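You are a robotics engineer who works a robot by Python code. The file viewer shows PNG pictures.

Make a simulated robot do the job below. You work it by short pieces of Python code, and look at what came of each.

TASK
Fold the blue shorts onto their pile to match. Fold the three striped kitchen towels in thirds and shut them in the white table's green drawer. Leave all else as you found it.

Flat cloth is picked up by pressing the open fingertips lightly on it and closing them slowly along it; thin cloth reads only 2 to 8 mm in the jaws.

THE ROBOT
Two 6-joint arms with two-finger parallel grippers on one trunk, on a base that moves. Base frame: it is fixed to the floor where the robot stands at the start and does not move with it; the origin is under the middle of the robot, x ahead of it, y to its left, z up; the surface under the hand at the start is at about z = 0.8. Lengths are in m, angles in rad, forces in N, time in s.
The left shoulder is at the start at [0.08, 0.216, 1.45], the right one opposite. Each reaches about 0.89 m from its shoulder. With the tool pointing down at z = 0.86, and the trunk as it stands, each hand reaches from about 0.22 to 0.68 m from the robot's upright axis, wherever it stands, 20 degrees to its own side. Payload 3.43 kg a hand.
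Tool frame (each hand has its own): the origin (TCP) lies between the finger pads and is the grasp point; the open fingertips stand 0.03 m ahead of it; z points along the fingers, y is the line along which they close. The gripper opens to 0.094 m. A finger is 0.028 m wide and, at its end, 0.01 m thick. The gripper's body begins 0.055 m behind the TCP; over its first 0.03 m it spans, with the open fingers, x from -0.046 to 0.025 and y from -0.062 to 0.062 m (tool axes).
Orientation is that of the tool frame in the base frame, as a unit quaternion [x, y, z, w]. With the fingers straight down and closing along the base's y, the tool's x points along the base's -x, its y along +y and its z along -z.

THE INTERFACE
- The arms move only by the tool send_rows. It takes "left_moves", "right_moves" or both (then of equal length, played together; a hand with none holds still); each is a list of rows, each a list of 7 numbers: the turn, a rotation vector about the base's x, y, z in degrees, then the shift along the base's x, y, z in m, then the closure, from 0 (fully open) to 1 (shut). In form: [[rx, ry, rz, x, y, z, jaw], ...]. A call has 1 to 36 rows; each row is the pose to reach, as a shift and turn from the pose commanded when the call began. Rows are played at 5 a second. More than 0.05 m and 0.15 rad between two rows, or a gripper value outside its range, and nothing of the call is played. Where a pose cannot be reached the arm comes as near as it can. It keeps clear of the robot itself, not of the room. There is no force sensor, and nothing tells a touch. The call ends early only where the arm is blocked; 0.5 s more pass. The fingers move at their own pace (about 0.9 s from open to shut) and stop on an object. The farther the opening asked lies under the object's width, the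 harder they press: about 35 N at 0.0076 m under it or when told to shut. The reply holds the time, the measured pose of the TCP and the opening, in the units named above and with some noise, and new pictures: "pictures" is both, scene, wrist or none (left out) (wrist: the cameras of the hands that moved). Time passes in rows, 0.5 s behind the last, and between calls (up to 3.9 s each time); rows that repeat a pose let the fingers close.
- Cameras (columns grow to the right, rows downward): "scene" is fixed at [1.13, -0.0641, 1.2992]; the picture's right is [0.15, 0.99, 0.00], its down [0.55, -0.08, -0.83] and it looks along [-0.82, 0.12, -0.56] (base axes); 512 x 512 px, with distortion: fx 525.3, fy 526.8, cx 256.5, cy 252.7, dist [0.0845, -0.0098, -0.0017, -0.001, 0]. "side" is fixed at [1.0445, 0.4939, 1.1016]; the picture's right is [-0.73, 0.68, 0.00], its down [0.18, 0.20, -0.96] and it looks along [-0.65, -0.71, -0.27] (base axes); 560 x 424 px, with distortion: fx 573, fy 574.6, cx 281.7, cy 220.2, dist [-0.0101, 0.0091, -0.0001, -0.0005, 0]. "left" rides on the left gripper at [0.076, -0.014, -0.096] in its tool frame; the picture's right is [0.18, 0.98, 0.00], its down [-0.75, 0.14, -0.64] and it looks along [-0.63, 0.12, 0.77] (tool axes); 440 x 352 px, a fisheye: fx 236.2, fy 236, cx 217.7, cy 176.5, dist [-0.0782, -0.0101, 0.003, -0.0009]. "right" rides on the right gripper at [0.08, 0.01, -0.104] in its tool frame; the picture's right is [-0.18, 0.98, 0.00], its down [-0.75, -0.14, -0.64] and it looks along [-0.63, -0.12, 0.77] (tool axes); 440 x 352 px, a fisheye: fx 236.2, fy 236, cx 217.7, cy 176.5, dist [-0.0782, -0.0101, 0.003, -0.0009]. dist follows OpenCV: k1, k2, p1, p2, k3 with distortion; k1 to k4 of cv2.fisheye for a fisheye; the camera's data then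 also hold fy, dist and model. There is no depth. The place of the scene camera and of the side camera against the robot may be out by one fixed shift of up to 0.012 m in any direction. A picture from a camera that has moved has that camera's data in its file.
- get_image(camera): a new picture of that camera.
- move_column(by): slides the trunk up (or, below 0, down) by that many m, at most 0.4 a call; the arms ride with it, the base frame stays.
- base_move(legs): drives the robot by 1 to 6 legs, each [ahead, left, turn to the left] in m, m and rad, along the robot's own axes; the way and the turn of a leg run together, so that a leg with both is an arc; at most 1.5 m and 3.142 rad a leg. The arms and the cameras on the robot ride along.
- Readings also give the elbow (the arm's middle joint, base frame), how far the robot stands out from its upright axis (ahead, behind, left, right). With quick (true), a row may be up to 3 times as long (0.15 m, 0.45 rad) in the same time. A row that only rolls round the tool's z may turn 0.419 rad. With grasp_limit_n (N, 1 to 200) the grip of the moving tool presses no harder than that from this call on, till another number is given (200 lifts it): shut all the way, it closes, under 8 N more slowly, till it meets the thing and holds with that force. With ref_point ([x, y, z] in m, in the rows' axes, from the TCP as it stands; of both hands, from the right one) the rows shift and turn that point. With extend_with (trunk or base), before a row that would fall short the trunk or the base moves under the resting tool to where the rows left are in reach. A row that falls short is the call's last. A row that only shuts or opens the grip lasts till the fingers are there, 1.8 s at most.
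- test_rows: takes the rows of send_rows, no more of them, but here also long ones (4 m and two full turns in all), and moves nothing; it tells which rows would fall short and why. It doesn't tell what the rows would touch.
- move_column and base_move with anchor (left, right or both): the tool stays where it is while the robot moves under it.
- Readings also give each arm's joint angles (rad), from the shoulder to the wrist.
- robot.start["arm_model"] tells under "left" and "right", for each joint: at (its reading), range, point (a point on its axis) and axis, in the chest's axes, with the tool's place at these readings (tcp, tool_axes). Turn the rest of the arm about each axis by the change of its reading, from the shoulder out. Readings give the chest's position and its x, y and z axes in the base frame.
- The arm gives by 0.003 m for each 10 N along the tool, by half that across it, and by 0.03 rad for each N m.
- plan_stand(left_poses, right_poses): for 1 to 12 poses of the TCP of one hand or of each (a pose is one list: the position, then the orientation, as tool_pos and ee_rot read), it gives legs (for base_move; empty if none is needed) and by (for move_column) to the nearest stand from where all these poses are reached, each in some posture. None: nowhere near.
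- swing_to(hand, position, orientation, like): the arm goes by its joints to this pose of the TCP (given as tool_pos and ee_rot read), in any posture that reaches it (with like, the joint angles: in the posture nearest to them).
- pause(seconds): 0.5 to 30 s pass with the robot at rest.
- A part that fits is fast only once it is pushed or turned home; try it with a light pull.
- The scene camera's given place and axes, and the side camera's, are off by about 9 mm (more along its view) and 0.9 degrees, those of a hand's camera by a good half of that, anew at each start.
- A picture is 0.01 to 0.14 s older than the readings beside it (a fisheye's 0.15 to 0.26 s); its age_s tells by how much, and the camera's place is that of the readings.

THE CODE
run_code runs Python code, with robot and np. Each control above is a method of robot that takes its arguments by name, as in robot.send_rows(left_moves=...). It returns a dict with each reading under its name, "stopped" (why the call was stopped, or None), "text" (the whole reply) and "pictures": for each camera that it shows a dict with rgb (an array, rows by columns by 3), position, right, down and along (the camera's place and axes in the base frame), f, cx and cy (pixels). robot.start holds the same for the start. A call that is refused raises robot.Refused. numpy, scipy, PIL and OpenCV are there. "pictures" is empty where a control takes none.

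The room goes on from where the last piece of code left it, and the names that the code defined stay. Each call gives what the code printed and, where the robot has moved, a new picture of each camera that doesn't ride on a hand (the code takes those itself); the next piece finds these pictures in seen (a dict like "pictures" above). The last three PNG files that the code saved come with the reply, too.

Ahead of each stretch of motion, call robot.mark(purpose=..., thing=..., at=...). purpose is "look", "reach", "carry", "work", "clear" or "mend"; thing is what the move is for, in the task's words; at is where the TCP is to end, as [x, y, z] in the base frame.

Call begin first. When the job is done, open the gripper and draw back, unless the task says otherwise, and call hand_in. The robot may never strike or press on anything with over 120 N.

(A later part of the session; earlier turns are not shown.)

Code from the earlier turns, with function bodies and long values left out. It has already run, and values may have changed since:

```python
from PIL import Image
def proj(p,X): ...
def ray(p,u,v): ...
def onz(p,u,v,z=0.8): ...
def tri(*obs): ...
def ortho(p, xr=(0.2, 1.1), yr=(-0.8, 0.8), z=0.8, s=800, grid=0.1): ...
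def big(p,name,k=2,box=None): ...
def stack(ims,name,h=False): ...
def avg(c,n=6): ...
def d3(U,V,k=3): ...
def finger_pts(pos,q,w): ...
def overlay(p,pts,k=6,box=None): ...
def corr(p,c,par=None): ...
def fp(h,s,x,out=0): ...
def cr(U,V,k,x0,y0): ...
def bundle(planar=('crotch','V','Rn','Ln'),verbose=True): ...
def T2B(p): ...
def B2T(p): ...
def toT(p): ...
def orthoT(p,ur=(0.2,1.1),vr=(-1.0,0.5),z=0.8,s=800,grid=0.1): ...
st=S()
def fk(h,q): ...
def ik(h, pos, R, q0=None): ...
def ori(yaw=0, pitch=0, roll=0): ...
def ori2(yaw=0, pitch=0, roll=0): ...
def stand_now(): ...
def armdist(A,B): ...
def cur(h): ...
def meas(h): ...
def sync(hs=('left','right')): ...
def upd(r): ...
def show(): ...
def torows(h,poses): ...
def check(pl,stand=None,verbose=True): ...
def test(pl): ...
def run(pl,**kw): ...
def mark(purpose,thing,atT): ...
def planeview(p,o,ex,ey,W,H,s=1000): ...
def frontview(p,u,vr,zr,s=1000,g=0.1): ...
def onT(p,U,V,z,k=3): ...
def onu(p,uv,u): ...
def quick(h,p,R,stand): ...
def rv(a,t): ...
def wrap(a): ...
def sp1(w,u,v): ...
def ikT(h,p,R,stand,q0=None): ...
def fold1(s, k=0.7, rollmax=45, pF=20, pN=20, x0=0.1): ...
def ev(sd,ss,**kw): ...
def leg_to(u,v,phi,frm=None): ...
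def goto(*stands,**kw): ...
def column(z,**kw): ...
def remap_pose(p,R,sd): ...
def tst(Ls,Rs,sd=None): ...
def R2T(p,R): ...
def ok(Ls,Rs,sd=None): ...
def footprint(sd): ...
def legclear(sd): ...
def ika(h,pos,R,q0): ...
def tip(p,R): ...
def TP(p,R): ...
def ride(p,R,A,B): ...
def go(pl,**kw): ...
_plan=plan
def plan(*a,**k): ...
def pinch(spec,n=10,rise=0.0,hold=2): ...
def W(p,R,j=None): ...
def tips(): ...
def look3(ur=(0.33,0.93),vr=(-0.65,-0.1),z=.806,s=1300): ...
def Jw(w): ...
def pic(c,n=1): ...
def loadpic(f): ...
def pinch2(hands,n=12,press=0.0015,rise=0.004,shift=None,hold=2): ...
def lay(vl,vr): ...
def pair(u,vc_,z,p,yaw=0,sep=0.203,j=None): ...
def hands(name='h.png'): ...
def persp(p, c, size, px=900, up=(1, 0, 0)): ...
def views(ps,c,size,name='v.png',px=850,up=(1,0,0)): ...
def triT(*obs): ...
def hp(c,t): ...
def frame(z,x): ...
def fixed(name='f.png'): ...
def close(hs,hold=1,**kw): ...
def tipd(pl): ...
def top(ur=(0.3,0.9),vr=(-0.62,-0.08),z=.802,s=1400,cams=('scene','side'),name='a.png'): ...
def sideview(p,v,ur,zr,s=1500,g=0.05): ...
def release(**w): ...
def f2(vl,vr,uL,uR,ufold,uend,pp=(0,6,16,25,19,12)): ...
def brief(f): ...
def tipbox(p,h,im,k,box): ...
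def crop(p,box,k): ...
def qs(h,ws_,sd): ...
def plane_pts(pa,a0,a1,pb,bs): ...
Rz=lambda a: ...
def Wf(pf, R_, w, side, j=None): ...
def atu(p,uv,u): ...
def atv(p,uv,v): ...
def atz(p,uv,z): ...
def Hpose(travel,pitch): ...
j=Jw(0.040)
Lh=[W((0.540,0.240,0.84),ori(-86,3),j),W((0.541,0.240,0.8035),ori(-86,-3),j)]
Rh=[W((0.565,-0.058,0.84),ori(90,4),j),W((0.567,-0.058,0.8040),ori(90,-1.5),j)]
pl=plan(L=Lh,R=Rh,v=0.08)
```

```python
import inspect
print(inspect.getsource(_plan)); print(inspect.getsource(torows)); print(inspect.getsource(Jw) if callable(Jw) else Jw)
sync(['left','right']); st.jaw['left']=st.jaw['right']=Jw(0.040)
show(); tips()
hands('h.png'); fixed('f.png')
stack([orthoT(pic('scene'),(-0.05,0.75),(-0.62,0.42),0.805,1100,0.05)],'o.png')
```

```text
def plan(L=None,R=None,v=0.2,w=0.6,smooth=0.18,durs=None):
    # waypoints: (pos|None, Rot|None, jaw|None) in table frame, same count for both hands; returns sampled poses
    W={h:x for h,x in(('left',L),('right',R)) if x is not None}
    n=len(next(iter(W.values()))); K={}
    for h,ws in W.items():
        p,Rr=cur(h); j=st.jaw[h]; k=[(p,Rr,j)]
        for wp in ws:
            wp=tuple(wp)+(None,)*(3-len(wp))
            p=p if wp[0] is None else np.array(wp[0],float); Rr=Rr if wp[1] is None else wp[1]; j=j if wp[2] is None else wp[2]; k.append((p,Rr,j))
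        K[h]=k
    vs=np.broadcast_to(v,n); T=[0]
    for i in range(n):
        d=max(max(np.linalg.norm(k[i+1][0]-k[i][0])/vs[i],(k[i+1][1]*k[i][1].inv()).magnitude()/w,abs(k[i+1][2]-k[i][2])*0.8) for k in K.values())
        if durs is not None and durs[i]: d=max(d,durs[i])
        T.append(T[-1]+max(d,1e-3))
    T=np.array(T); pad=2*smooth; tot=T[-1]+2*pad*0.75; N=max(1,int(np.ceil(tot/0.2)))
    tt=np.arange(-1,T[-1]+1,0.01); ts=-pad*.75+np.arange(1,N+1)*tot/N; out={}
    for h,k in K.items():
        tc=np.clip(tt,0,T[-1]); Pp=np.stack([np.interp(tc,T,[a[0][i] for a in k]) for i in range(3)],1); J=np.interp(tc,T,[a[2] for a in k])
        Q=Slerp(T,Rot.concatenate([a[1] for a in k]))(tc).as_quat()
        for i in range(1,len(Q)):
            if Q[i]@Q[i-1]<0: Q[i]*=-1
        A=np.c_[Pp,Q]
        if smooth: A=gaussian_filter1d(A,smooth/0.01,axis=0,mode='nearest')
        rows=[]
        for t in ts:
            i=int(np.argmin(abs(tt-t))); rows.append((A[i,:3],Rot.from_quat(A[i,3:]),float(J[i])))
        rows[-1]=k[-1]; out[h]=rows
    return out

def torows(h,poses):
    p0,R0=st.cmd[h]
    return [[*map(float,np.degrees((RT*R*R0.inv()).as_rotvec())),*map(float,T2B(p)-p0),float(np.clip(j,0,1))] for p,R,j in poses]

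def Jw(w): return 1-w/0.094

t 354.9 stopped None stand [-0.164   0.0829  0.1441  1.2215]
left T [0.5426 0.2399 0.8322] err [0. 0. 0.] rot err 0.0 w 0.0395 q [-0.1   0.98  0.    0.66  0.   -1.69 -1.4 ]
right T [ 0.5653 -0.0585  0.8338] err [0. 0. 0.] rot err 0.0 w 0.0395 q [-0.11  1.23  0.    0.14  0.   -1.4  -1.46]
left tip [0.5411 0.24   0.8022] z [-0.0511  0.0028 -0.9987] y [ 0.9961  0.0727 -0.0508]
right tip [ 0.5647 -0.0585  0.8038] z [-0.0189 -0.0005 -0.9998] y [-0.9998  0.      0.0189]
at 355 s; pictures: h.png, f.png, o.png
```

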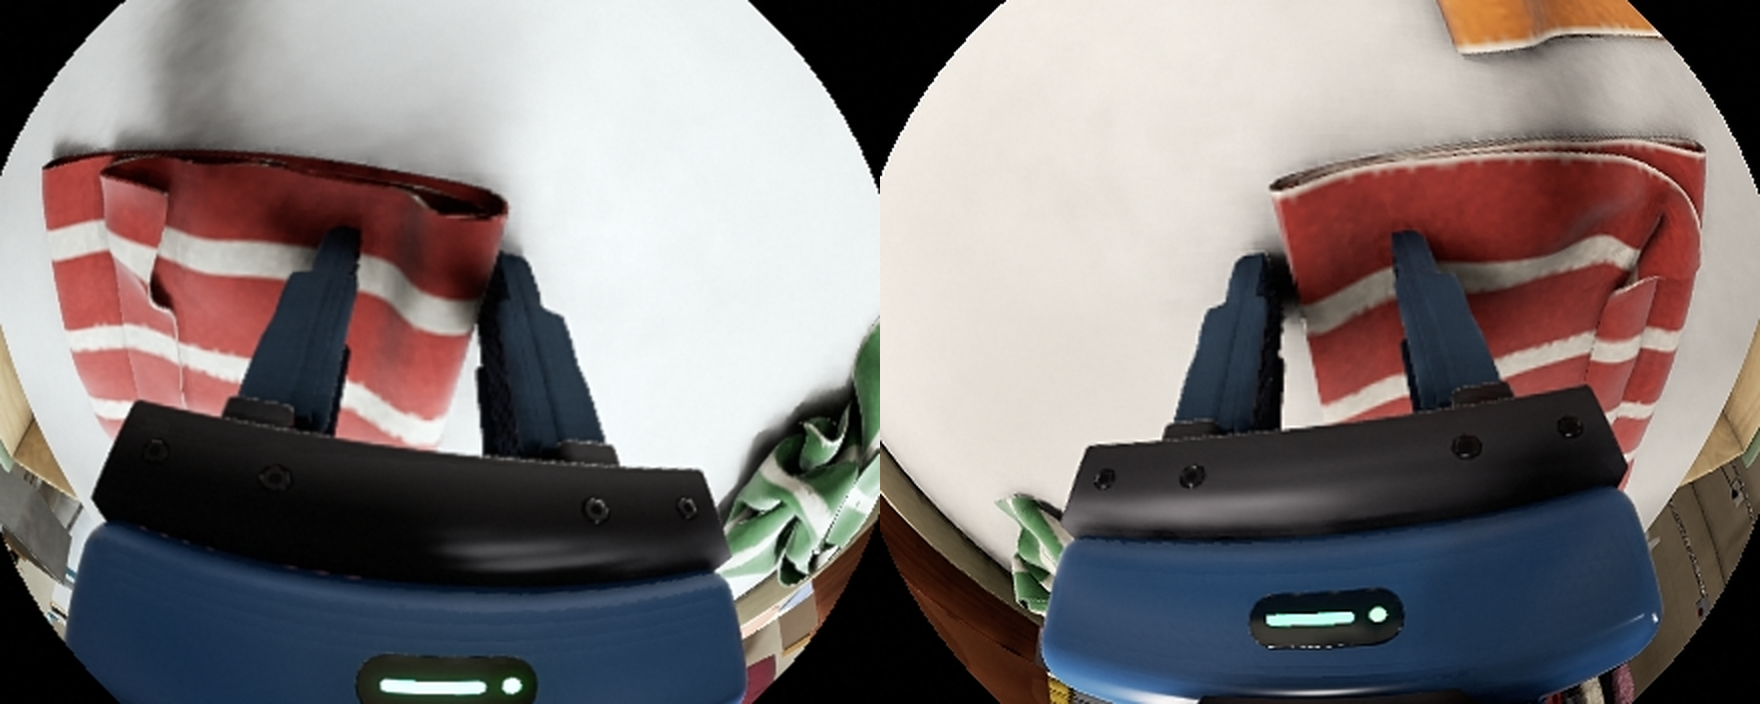

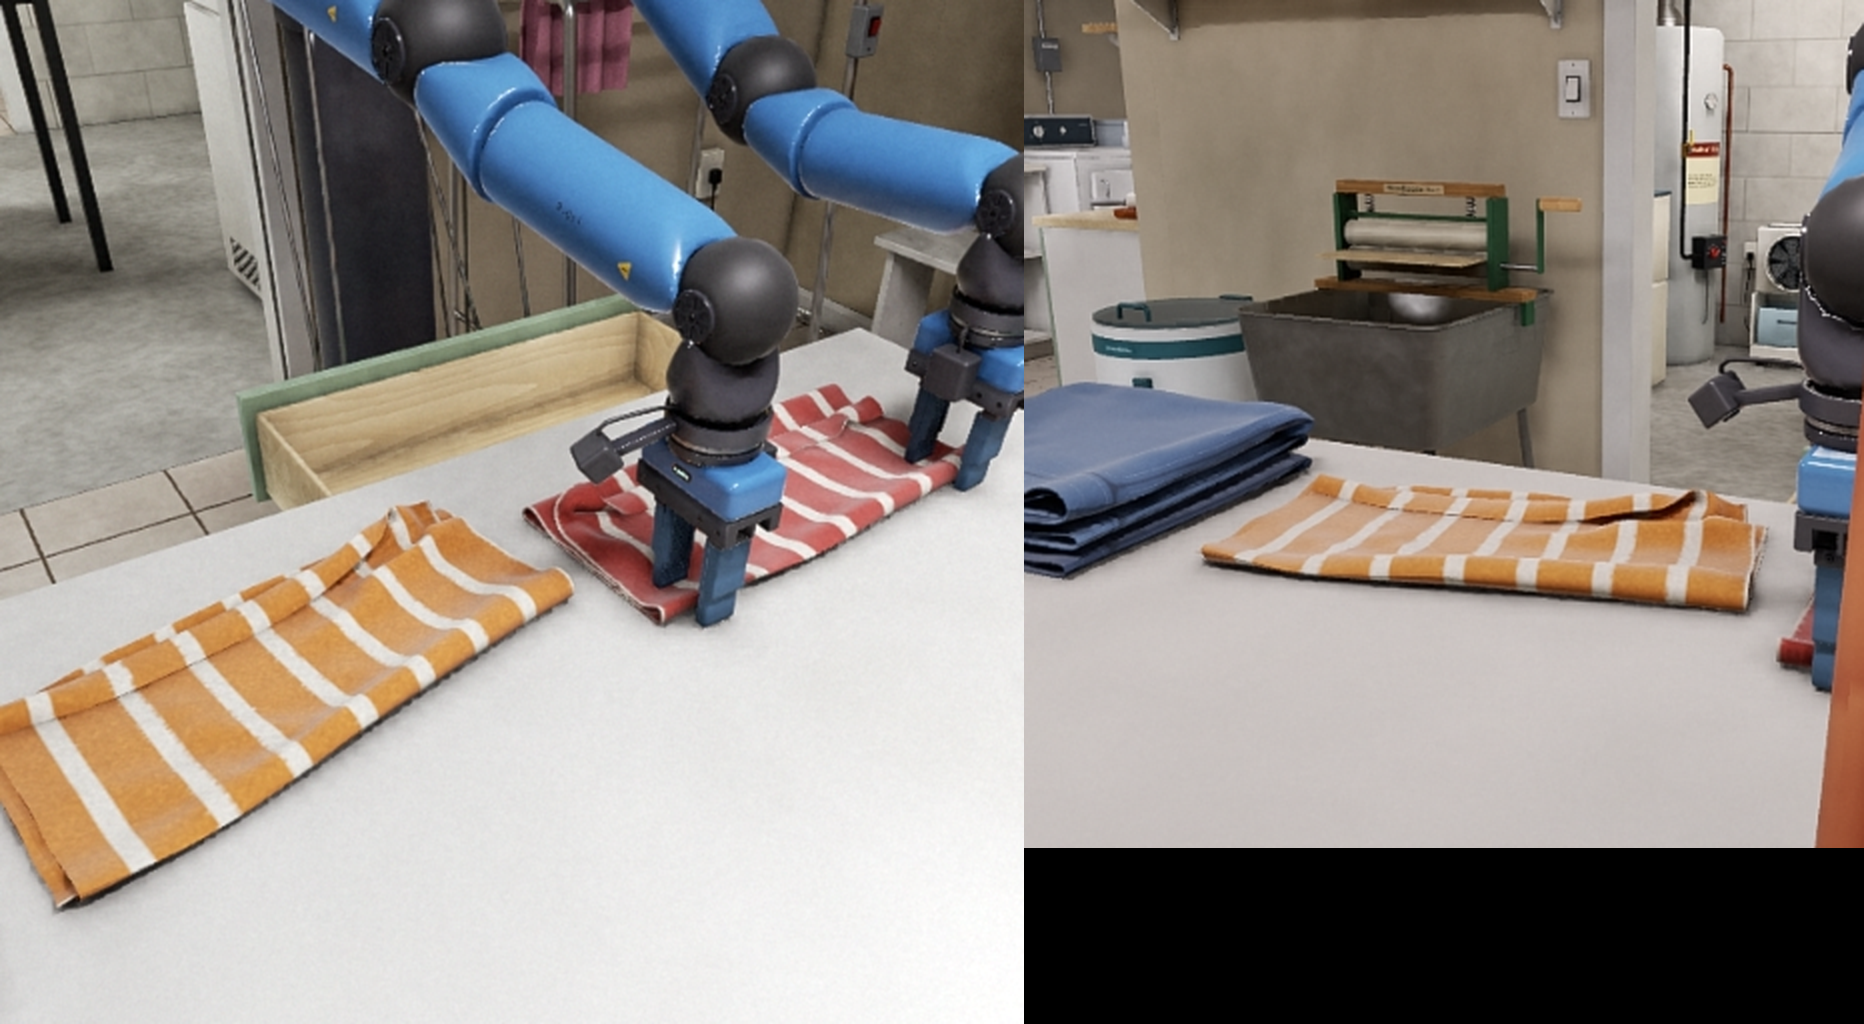

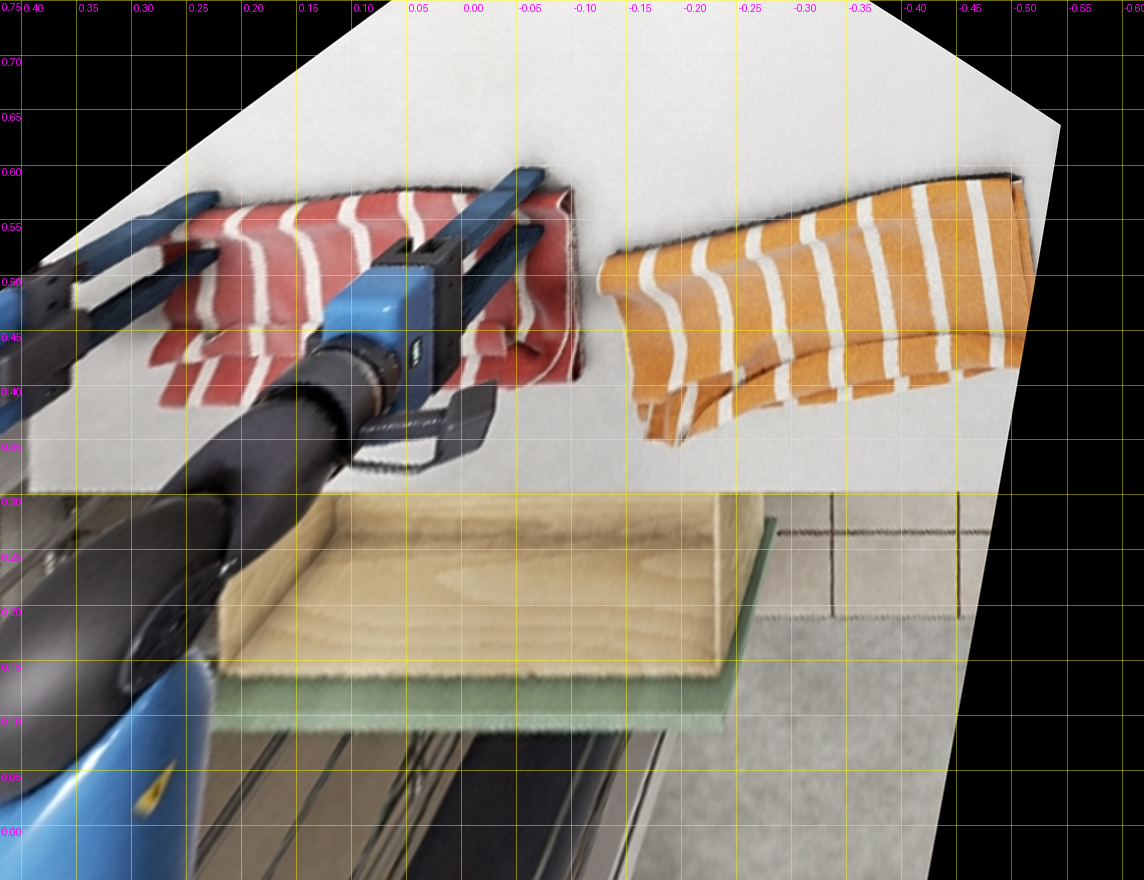

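```python
RL=ori(-86,-2.5); RR=ori(90,-0.5)
tl=np.array([0.541,0.240,0.8010]); tr=np.array([0.5625,-0.0585,0.8008])
pl={}
for h,t_,R_ in (('left',tl,RL),('right',tr,RR)):
    p=tip(t_,R_); j0=Jw(0.040); rows=[(p,R_,j0)]*2; n=10; hold=2
    for i in range(1,n+1+hold):
        s=min(1,i/n); rows.append((p+[0,0,0.003*np.clip((i-n+1)/(hold+1),0,1)],R_,j0+(1-j0)*s))
    pl[h]=rows
r=test(pl); check(pl)
```

```text
every row is in reach
rows 14 ik err [0. 0.] at [0 0] arm dist 0.299 at 0 elbow z 1.046 dq 0.01 
  end q {'left': array([-0.09,  0.97,  0.  ,  0.7 ,  0.  , -1.71, -1.41]), 'right': array([-0.11,  1.07,  0.  ,  0.49,  0.  , -1.57, -1.46])}
at 355 s; pictures: scene, side
```

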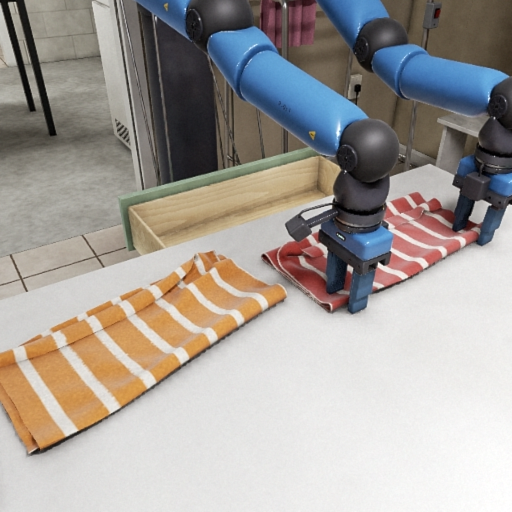

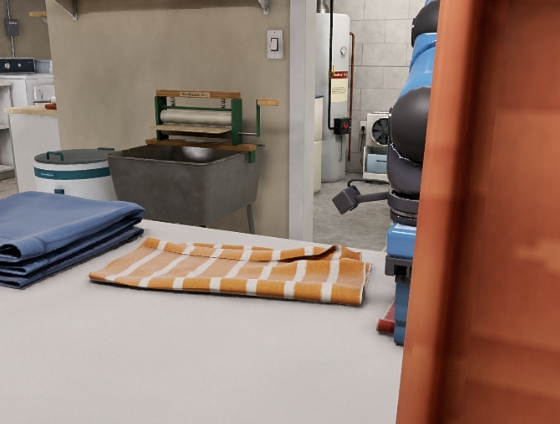

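```python
mark('reach','red striped towel',tip(tr,RR))
run(pl); tips(); hands('h.png')
```

```text
t 361.7 stopped None stand [-0.164   0.0829  0.1441  1.2195]
left T [0.5423 0.2399 0.8335] err [-0.0001 -0.0001 -0.0005] rot err 0.4 w 0.0141 q [-0.1   0.96  0.    0.7   0.   -1.71 -1.41]
right T [ 0.563  -0.0582  0.8352] err [0.0002 0.0003 0.0014] rot err 0.2 w 0.011 q [-0.11  1.08  0.    0.48  0.   -1.57 -1.46]
left tip [0.5411 0.2398 0.8035] z [-0.0376 -0.0022 -0.9993] y [ 0.9971  0.0664 -0.0377]
right tip [ 0.5628 -0.0582  0.8052] z [-0.0067  0.0028 -1.    ] y [-1.     -0.0016  0.0066]
at 362 s; pictures: scene, side, h.png
```

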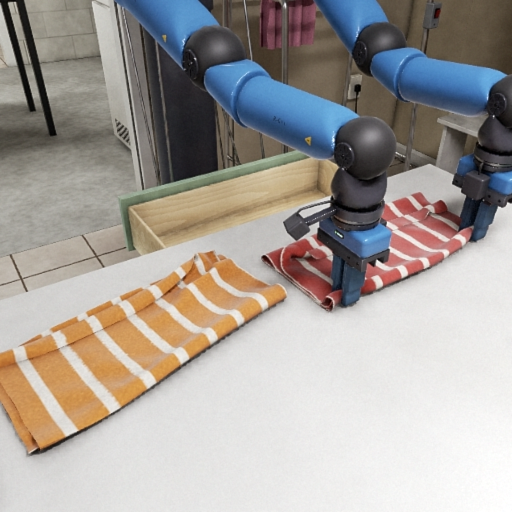

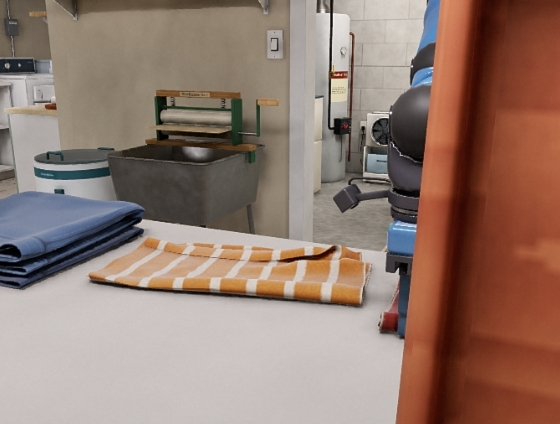

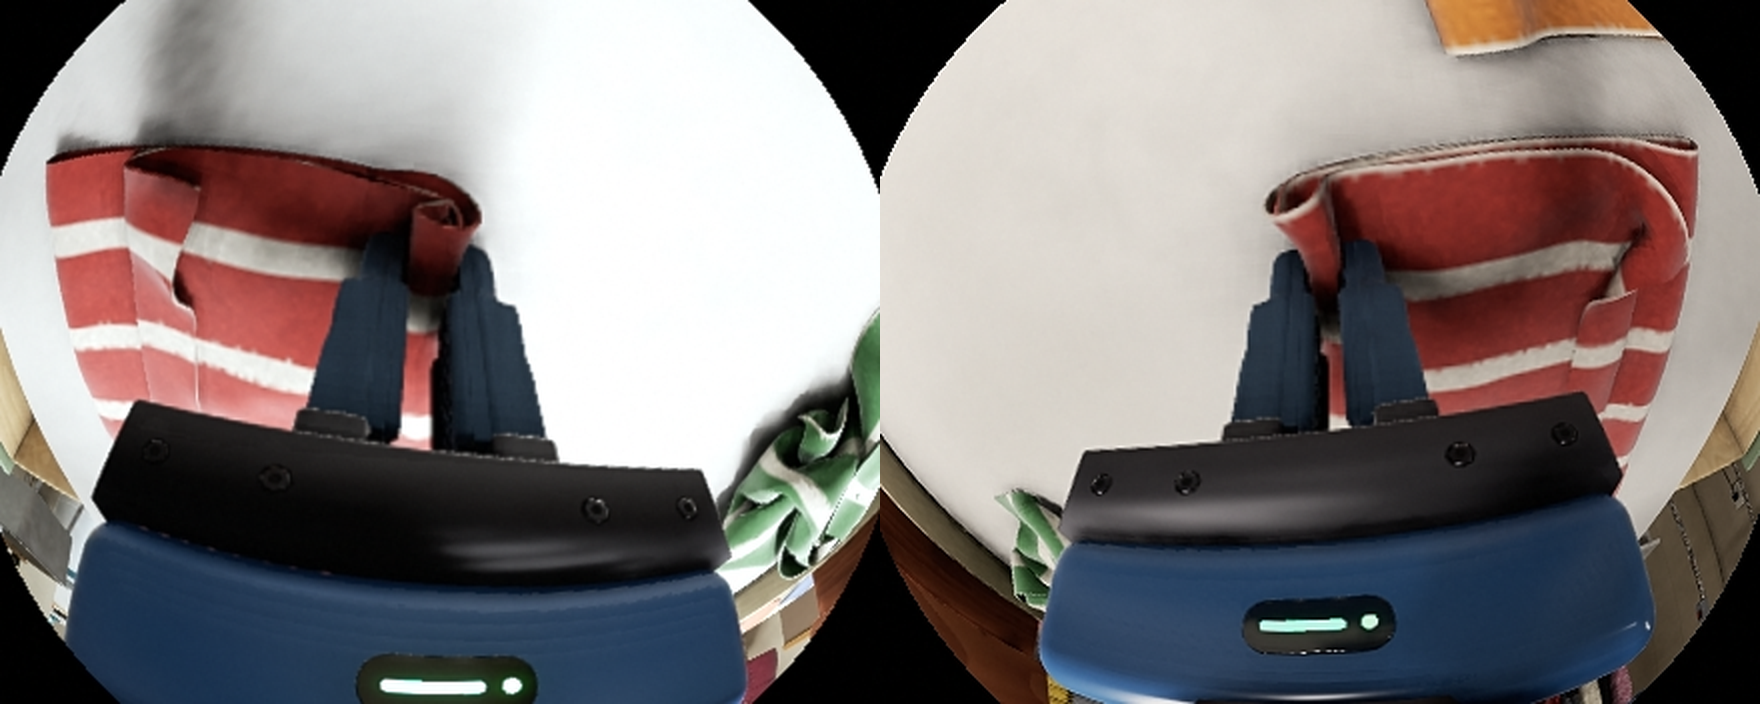

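```python
a=pic('left',4); b=pic('right',4); c=pic('scene',4)
stack([Image.fromarray(a['rgb']).crop((160,70,270,170)).resize((880,800),Image.BICUBIC),Image.fromarray(b['rgb']).crop((170,60,280,160)).resize((880,800),Image.BICUBIC)],'h.png',True)
big(c,'s.png',6,(250,220,400,330))
```

```text
at 362 s; pictures: h.png, s.png
```

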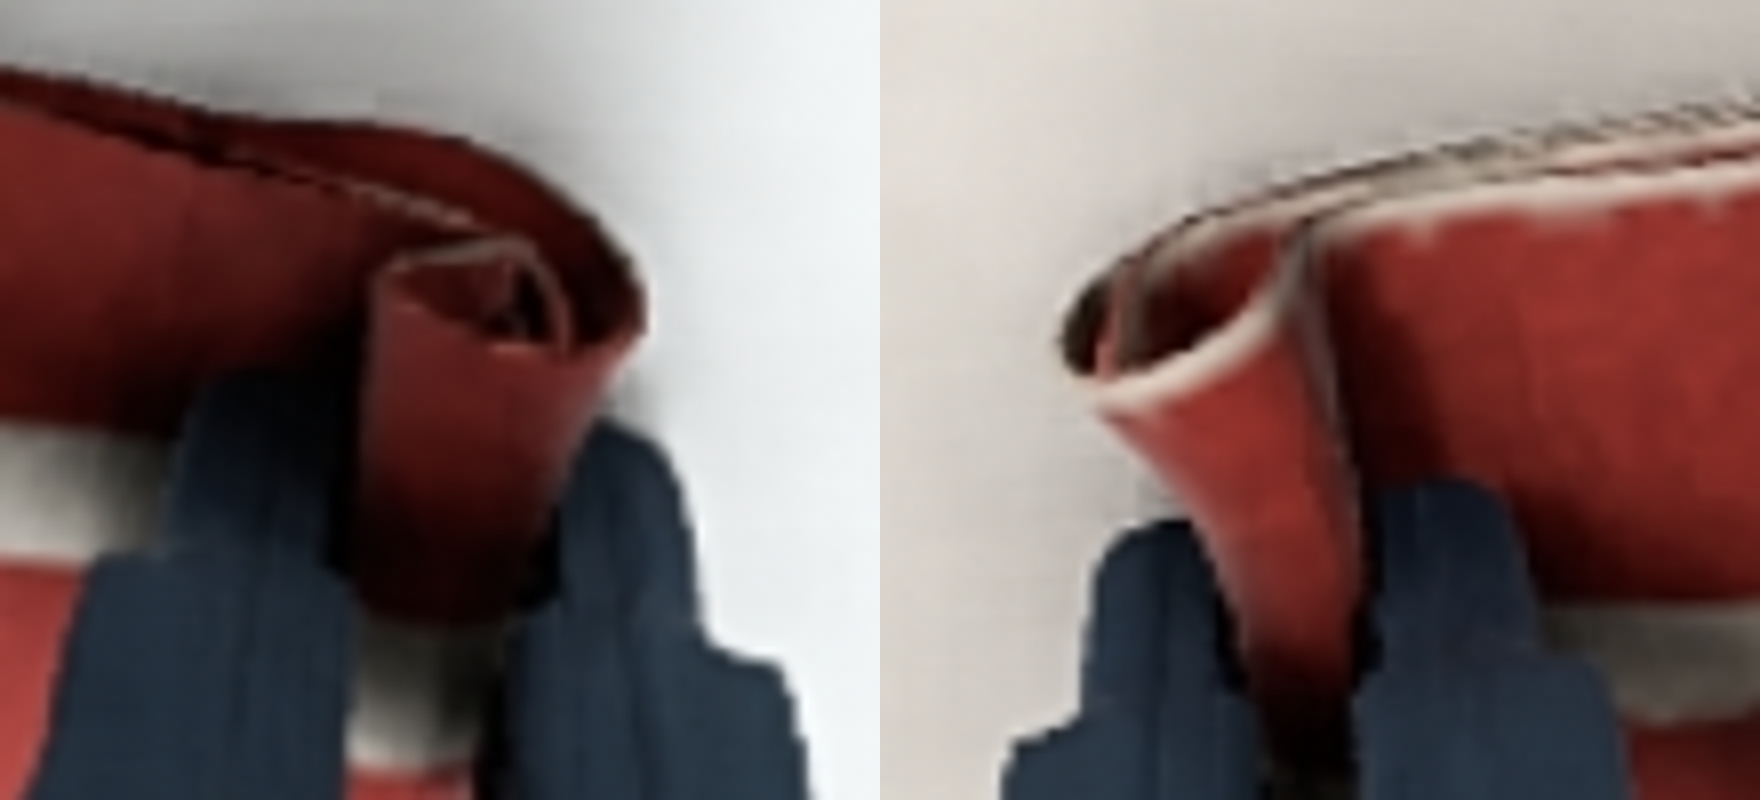

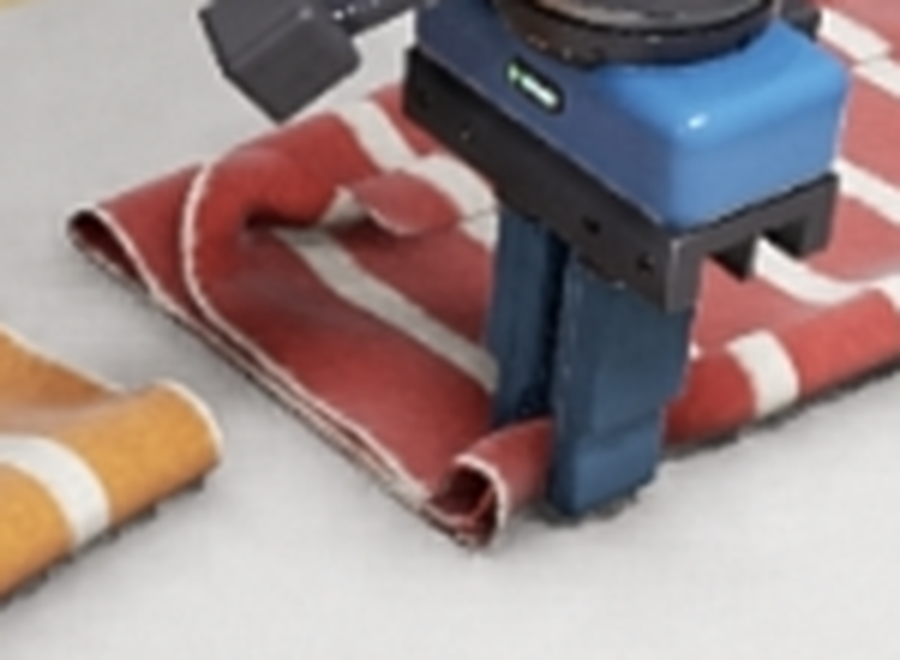

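```python
mark('carry','red striped towel',[0.22,-0.093,0.69])
column(1.46); tips(); hands('h.png'); fixed('f.png')
```

```text
t 364.9 stopped None stand [-0.164   0.0829  0.1441  1.4605]
left T [0.5429 0.2397 1.0718] err [0. 0. 0.] rot err 0.0 w 0.0137 q [-0.09  0.97  0.    0.69  0.01 -1.7  -1.41]
right T [ 0.5639 -0.0582  1.0734] err [0. 0. 0.] rot err 0.0 w 0.0042 q [-0.11  1.09  0.    0.46  0.   -1.55 -1.46]
left tip [0.5416 0.2396 1.0418] z [-0.0437 -0.0041 -0.999 ] y [ 0.9968  0.0664 -0.0439]
right tip [ 0.5635 -0.0581  1.0434] z [-0.0122  0.0039 -0.9999] y [-0.9999 -0.0017  0.0122]
at 367 s; pictures: scene, side, h.png, f.png
```

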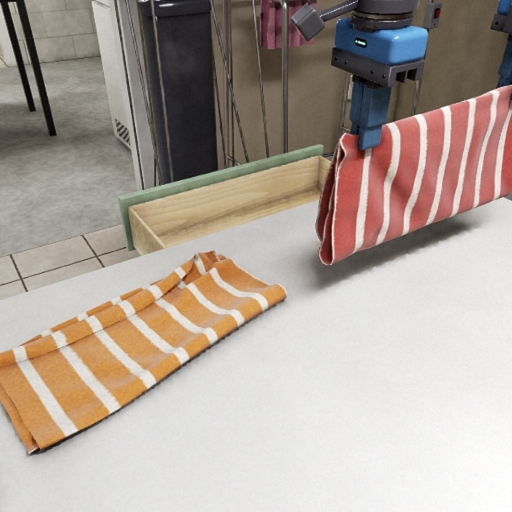

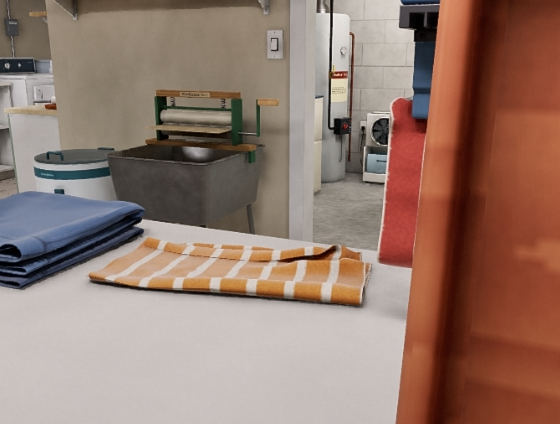

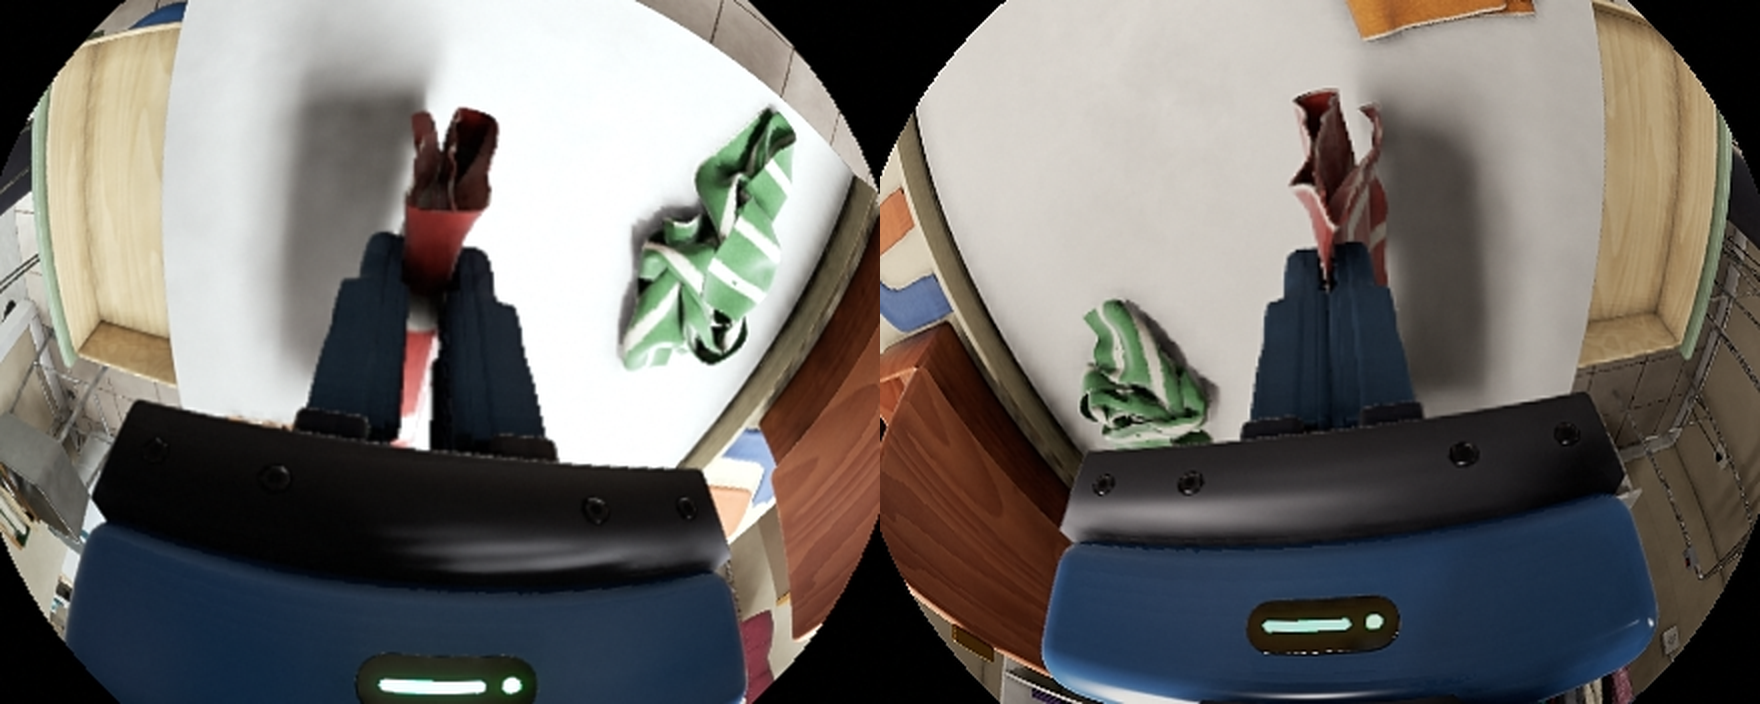

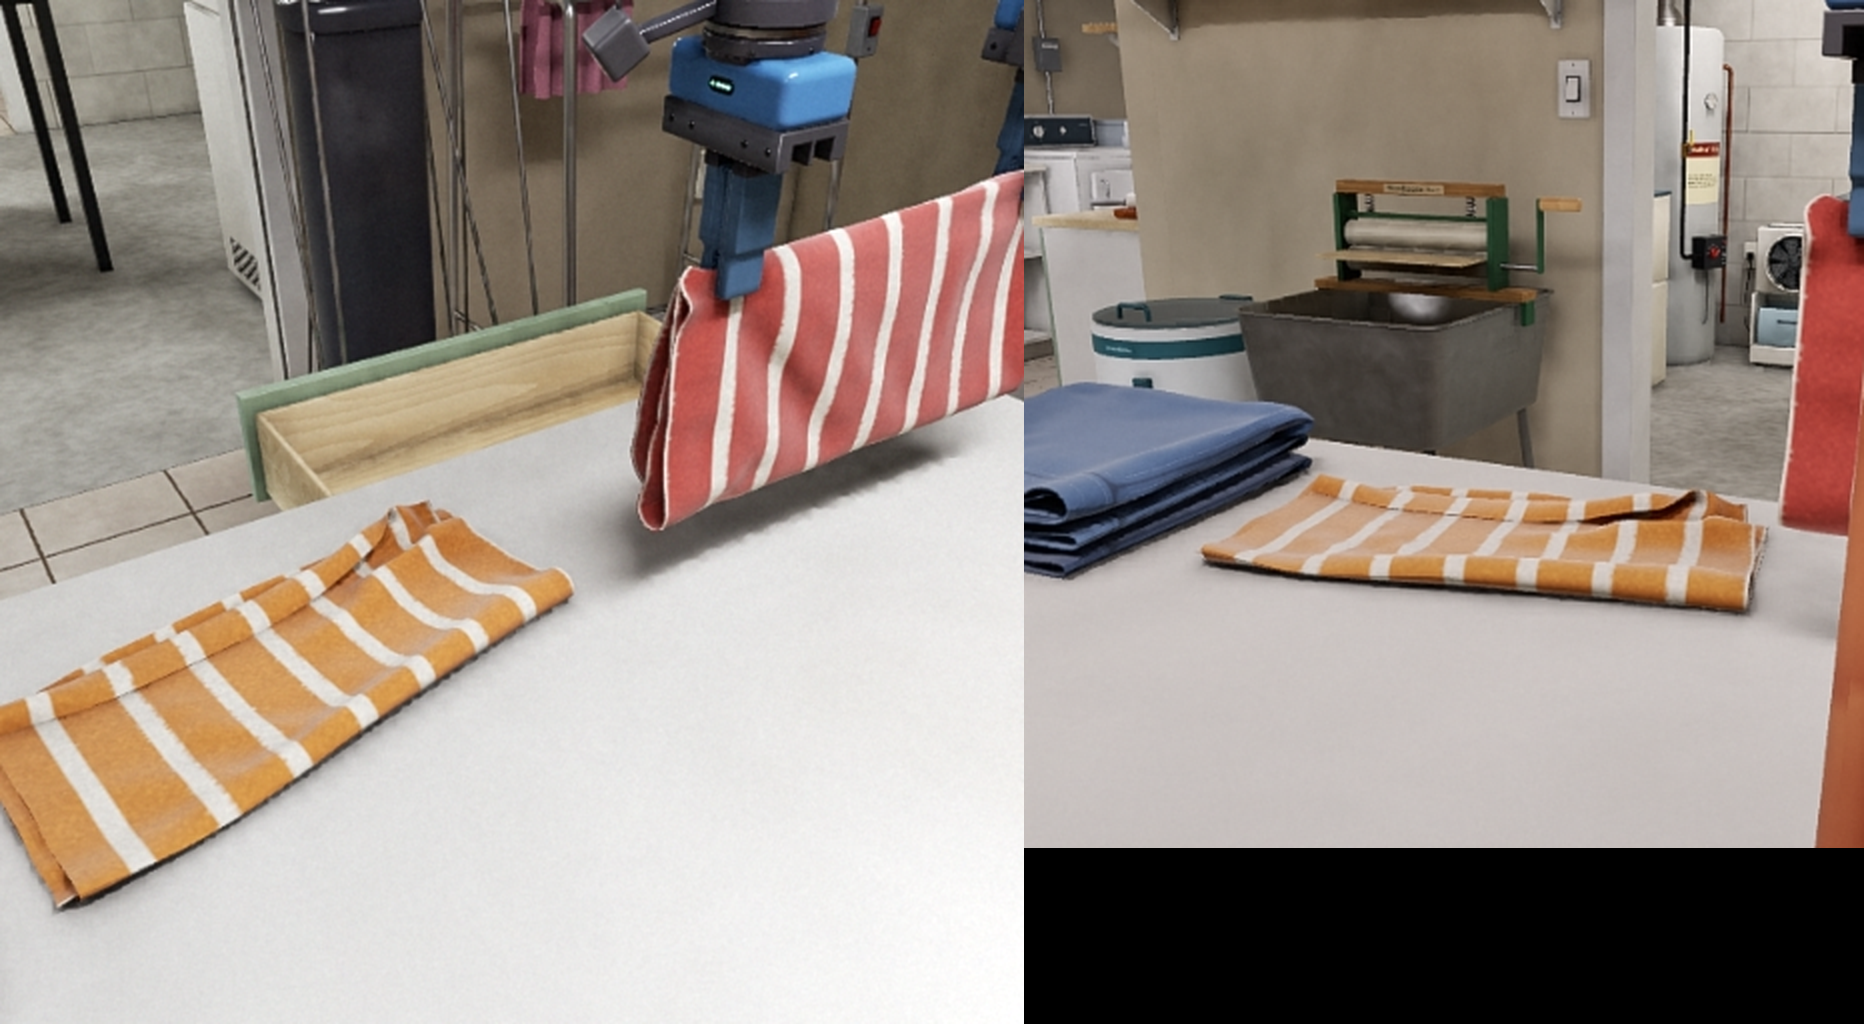

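```python
a=pic('left',4); b=pic('right',4); c=pic('scene',4)
stack([Image.fromarray(a['rgb']).crop((170,40,280,150)).resize((880,880),Image.BICUBIC),Image.fromarray(b['rgb']).crop((170,35,280,145)).resize((880,880),Image.BICUBIC)],'h.png',True)
big(c,'s.png',6,(300,110,420,280))
```

```text
at 367 s; pictures: h.png, s.png
```

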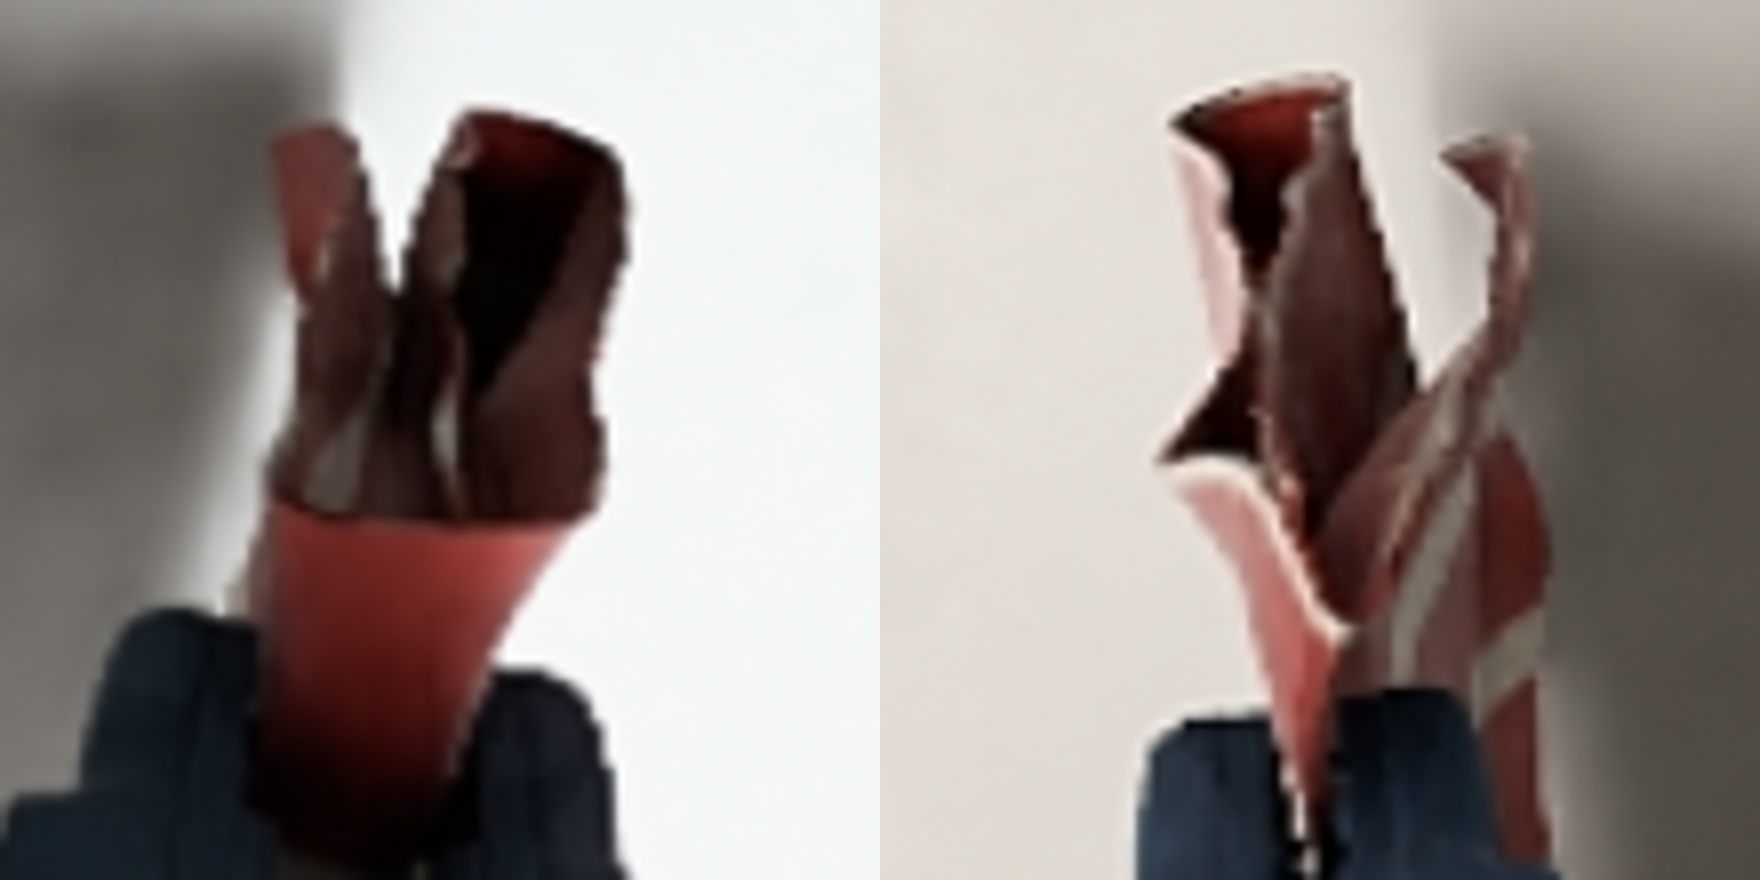

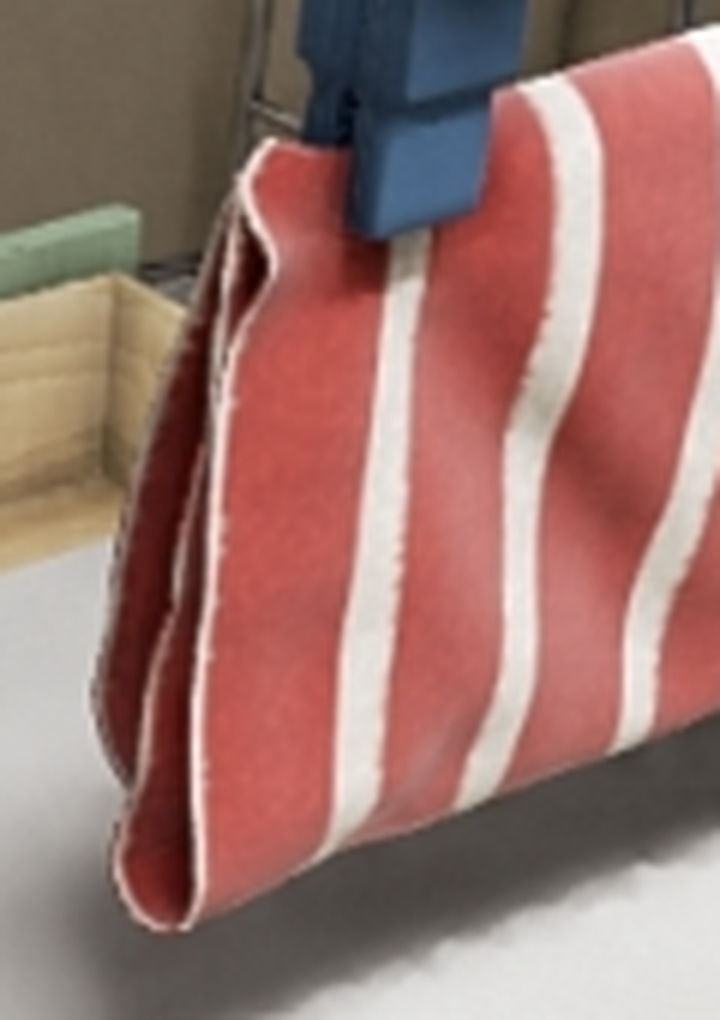

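```python
print(atu(c,(328,264),0.567), atu(c,(345,135),0.565), atu(c,(505,196),0.545))
stack([frontview(c,0.56,(-0.15,0.3),(0.8,1.12),1800,0.05)],'s.png')
stack([orthoT(a,(-0.05,0.4),(-0.3,0.45),0.744,1100,0.05),orthoT(b,(-0.05,0.4),(-0.3,0.45),0.744,1100,0.05)],'o.png',True)
```

```text
[ 0.567  -0.1012  0.883 ] [ 0.565  -0.0927  1.0628] [0.545  0.2993 0.8614]
at 367 s; pictures: s.png, o.png
```

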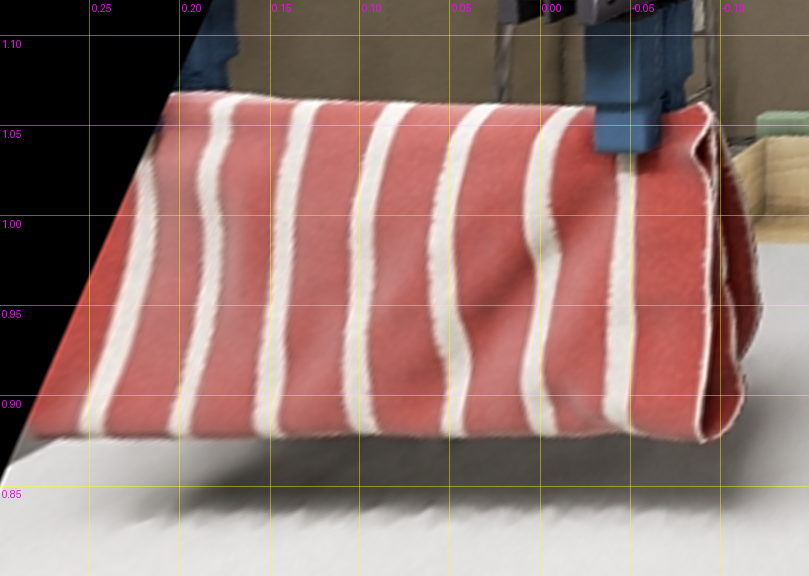

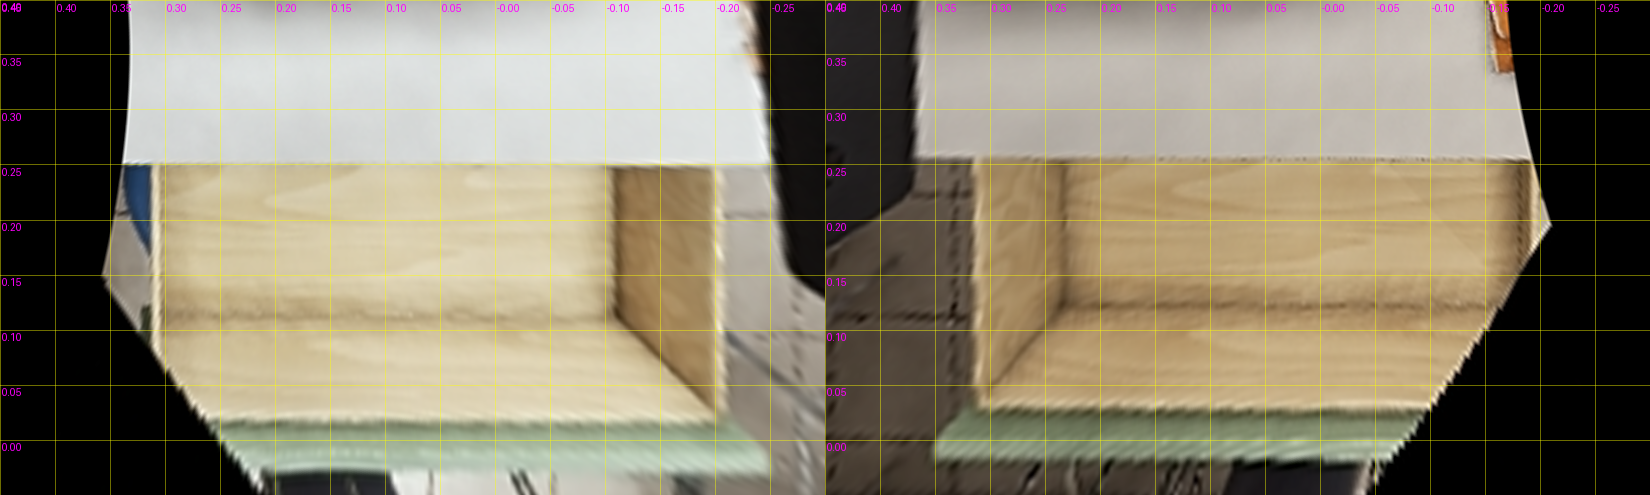

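```python
def both(u,z,pitch=0,vl=0.202,vr=-0.096,j=None):
    return W([u,vl,z],ori(-90,pitch),j), W([u,vr,z],ori(90,pitch),j)
def mk(ws,**k):
    return plan(L=[w[0] for w in ws],R=[w[1] for w in ws],**k)
ws=[both(0.24,1.02),both(0.12,0.95),both(0.095,0.885),both(0.06,0.835),both(0.058,0.815)]
plA=mk(ws,v=[0.25,0.22,0.15,0.10,0.08]); test(plA); check(plA); print(tipd(plA))
ws2=[both(0.128,0.762),both(0.187,0.703,1),both(0.221,0.662,2)]
plB=mk(ws+ws2,v=[0.25,0.22,0.15,0.10,0.08,0.1,0.1,0.08]); test(plB); check(plB)
```

```text
left hand would fall short: row 4, 5, 6, 7, 8, 9, 10, 11, 12, 13 (row 4: joint 5 at its end (1 is at the shoulder); short by 0.009 m and 0.0 rad; another posture of the arm reaches the last pose; with extend_with the robot looks for a place from which the rows are in reach)
right hand would fall short: row 5, 6, 7, 8, 9, 10, 11, 12, 13 (row 5: joint 5 at its end (1 is at the shoulder); short by 0.037 m and 0.0 rad; another posture of the arm reaches the last pose; with extend_with the robot looks for a place from which the rows are in reach)
rows 20 ik err [0.0371 0.0379] at [7 7] arm dist 0.298 at 7 elbow z 1.097 dq 0.29 
  end q {'left': array([-0.6 , -0.49,  0.  ,  1.95,  0.  , -1.45, -0.98]), 'right': array([-0.25, -0.56,  0.  ,  1.98,  0.  , -1.42, -1.32])}
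[0.298 0.298 0.298 0.298 0.298 0.298 0.298 0.298 0.298 0.298 0.298 0.298 0.298 0.298 0.298 0.298 0.298 0.298 0.298 0.298]
left hand would fall short: row 4, 5, 6, 7, 8, 9, 10, 11, 12, 13 (row 4: joint 5 at its end (1 is at the shoulder); short by 0.018 m and 0.0 rad; another posture of the arm reaches the last pose; with extend_with the robot looks for a place from which the rows are in reach)
right hand would fall short: row 5, 6, 7, 8, 9, 10, 11, 12, 13 (row 5: joint 5 at its end (1 is at the shoulder); short by 0.051 m and 0.0 rad; another posture of the arm reaches the last pose; with extend_with the robot looks for a place from which the rows are in reach)
rows 31 ik err [0.0369 0.0373] at [6 6] arm dist 0.298 at 7 elbow z 1.096 dq 0.30 
  end q {'left': array([-0.32,  0.09,  0.  ,  0.9 , -0.01, -0.95, -1.25]), 'right': array([-0.12,  0.04,  0.  ,  0.96, -0.01, -0.96, -1.45])}
at 367 s; pictures: scene, side
```

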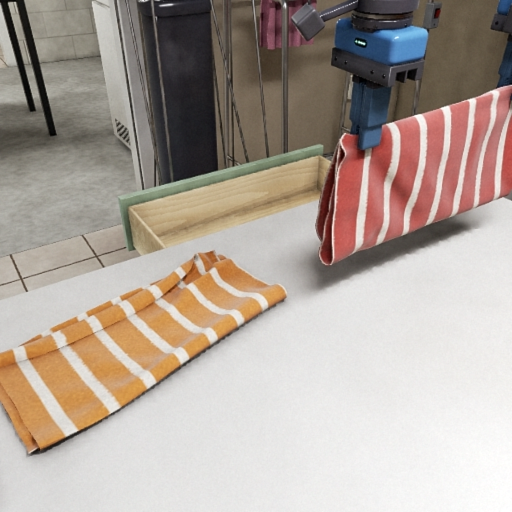

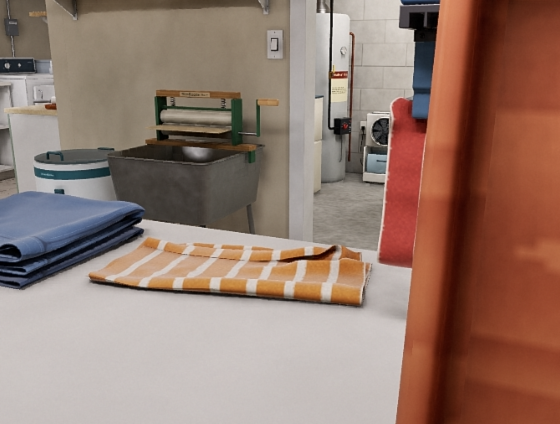

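```python
ws=[both(0.42,1.005,10),both(0.25,0.985,14),both(0.13,0.915,6),both(0.095,0.88,2),both(0.062,0.835),both(0.058,0.815)]
vs=[0.22,0.25,0.22,0.15,0.10,0.08]
plA=mk(ws,v=vs); test(plA); check(plA)
plB=mk(ws+ws2,v=vs+[0.1,0.1,0.08]); test(plB); check(plB)
print(np.round([a[0]+.03*a[1].apply([0,0,1]) for a in plB['left']],3))
```

```text
every row is in reach
rows 19 ik err [0. 0.] at [0 0] arm dist 0.298 at 4 elbow z 1.096 dq 0.28 
  end q {'left': array([-0.6 , -0.49,  0.  ,  1.95,  0.  , -1.45, -0.98]), 'right': array([-0.25, -0.56,  0.  ,  1.98,  0.  , -1.42, -1.32])}
every row is in reach
rows 31 ik err [0. 0.] at [0 0] arm dist 0.298 at 4 elbow z 1.096 dq 0.30 
  end q {'left': array([-0.32,  0.09,  0.  ,  0.9 , -0.01, -0.95, -1.25]), 'right': array([-0.12,  0.04,  0.  ,  0.96, -0.01, -0.96, -1.45])}
[[0.535 0.237 1.04 ]
 [0.517 0.232 1.034]
 [0.487 0.223 1.025]
 [0.455 0.214 1.016]
 [0.417 0.206 1.007]
 [0.375 0.203 1.   ]
 [0.327 0.202 0.994]
 [0.279 0.202 0.986]
 [0.237 0.202 0.973]
 [0.197 0.202 0.953]
 [0.161 0.202 0.932]
 [0.129 0.202 0.91 ]
 [0.106 0.202 0.89 ]
 [0.089 0.202 0.871]
 [0.077 0.202 0.855]
 [0.067 0.202 0.838]
 [0.064 0.202 0.823]
 [0.069 0.202 0.81 ]
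 [0.082 0.202 0.797]
 [0.097 0.202 0.786]
 [0.113 0.202 0.773]
 [0.127 0.202 0.761]
 [0.142 0.202 0.748]
 [0.156 0.202 0.734]
 [0.17  0.202 0.72 ]
 [0.183 0.202 0.707]
 [0.194 0.202 0.694]
 [0.205 0.202 0.682]
 [0.213 0.202 0.671]
 [0.219 0.202 0.664]
 [0.221 0.202 0.662]]
at 367 s; pictures: scene, side
```

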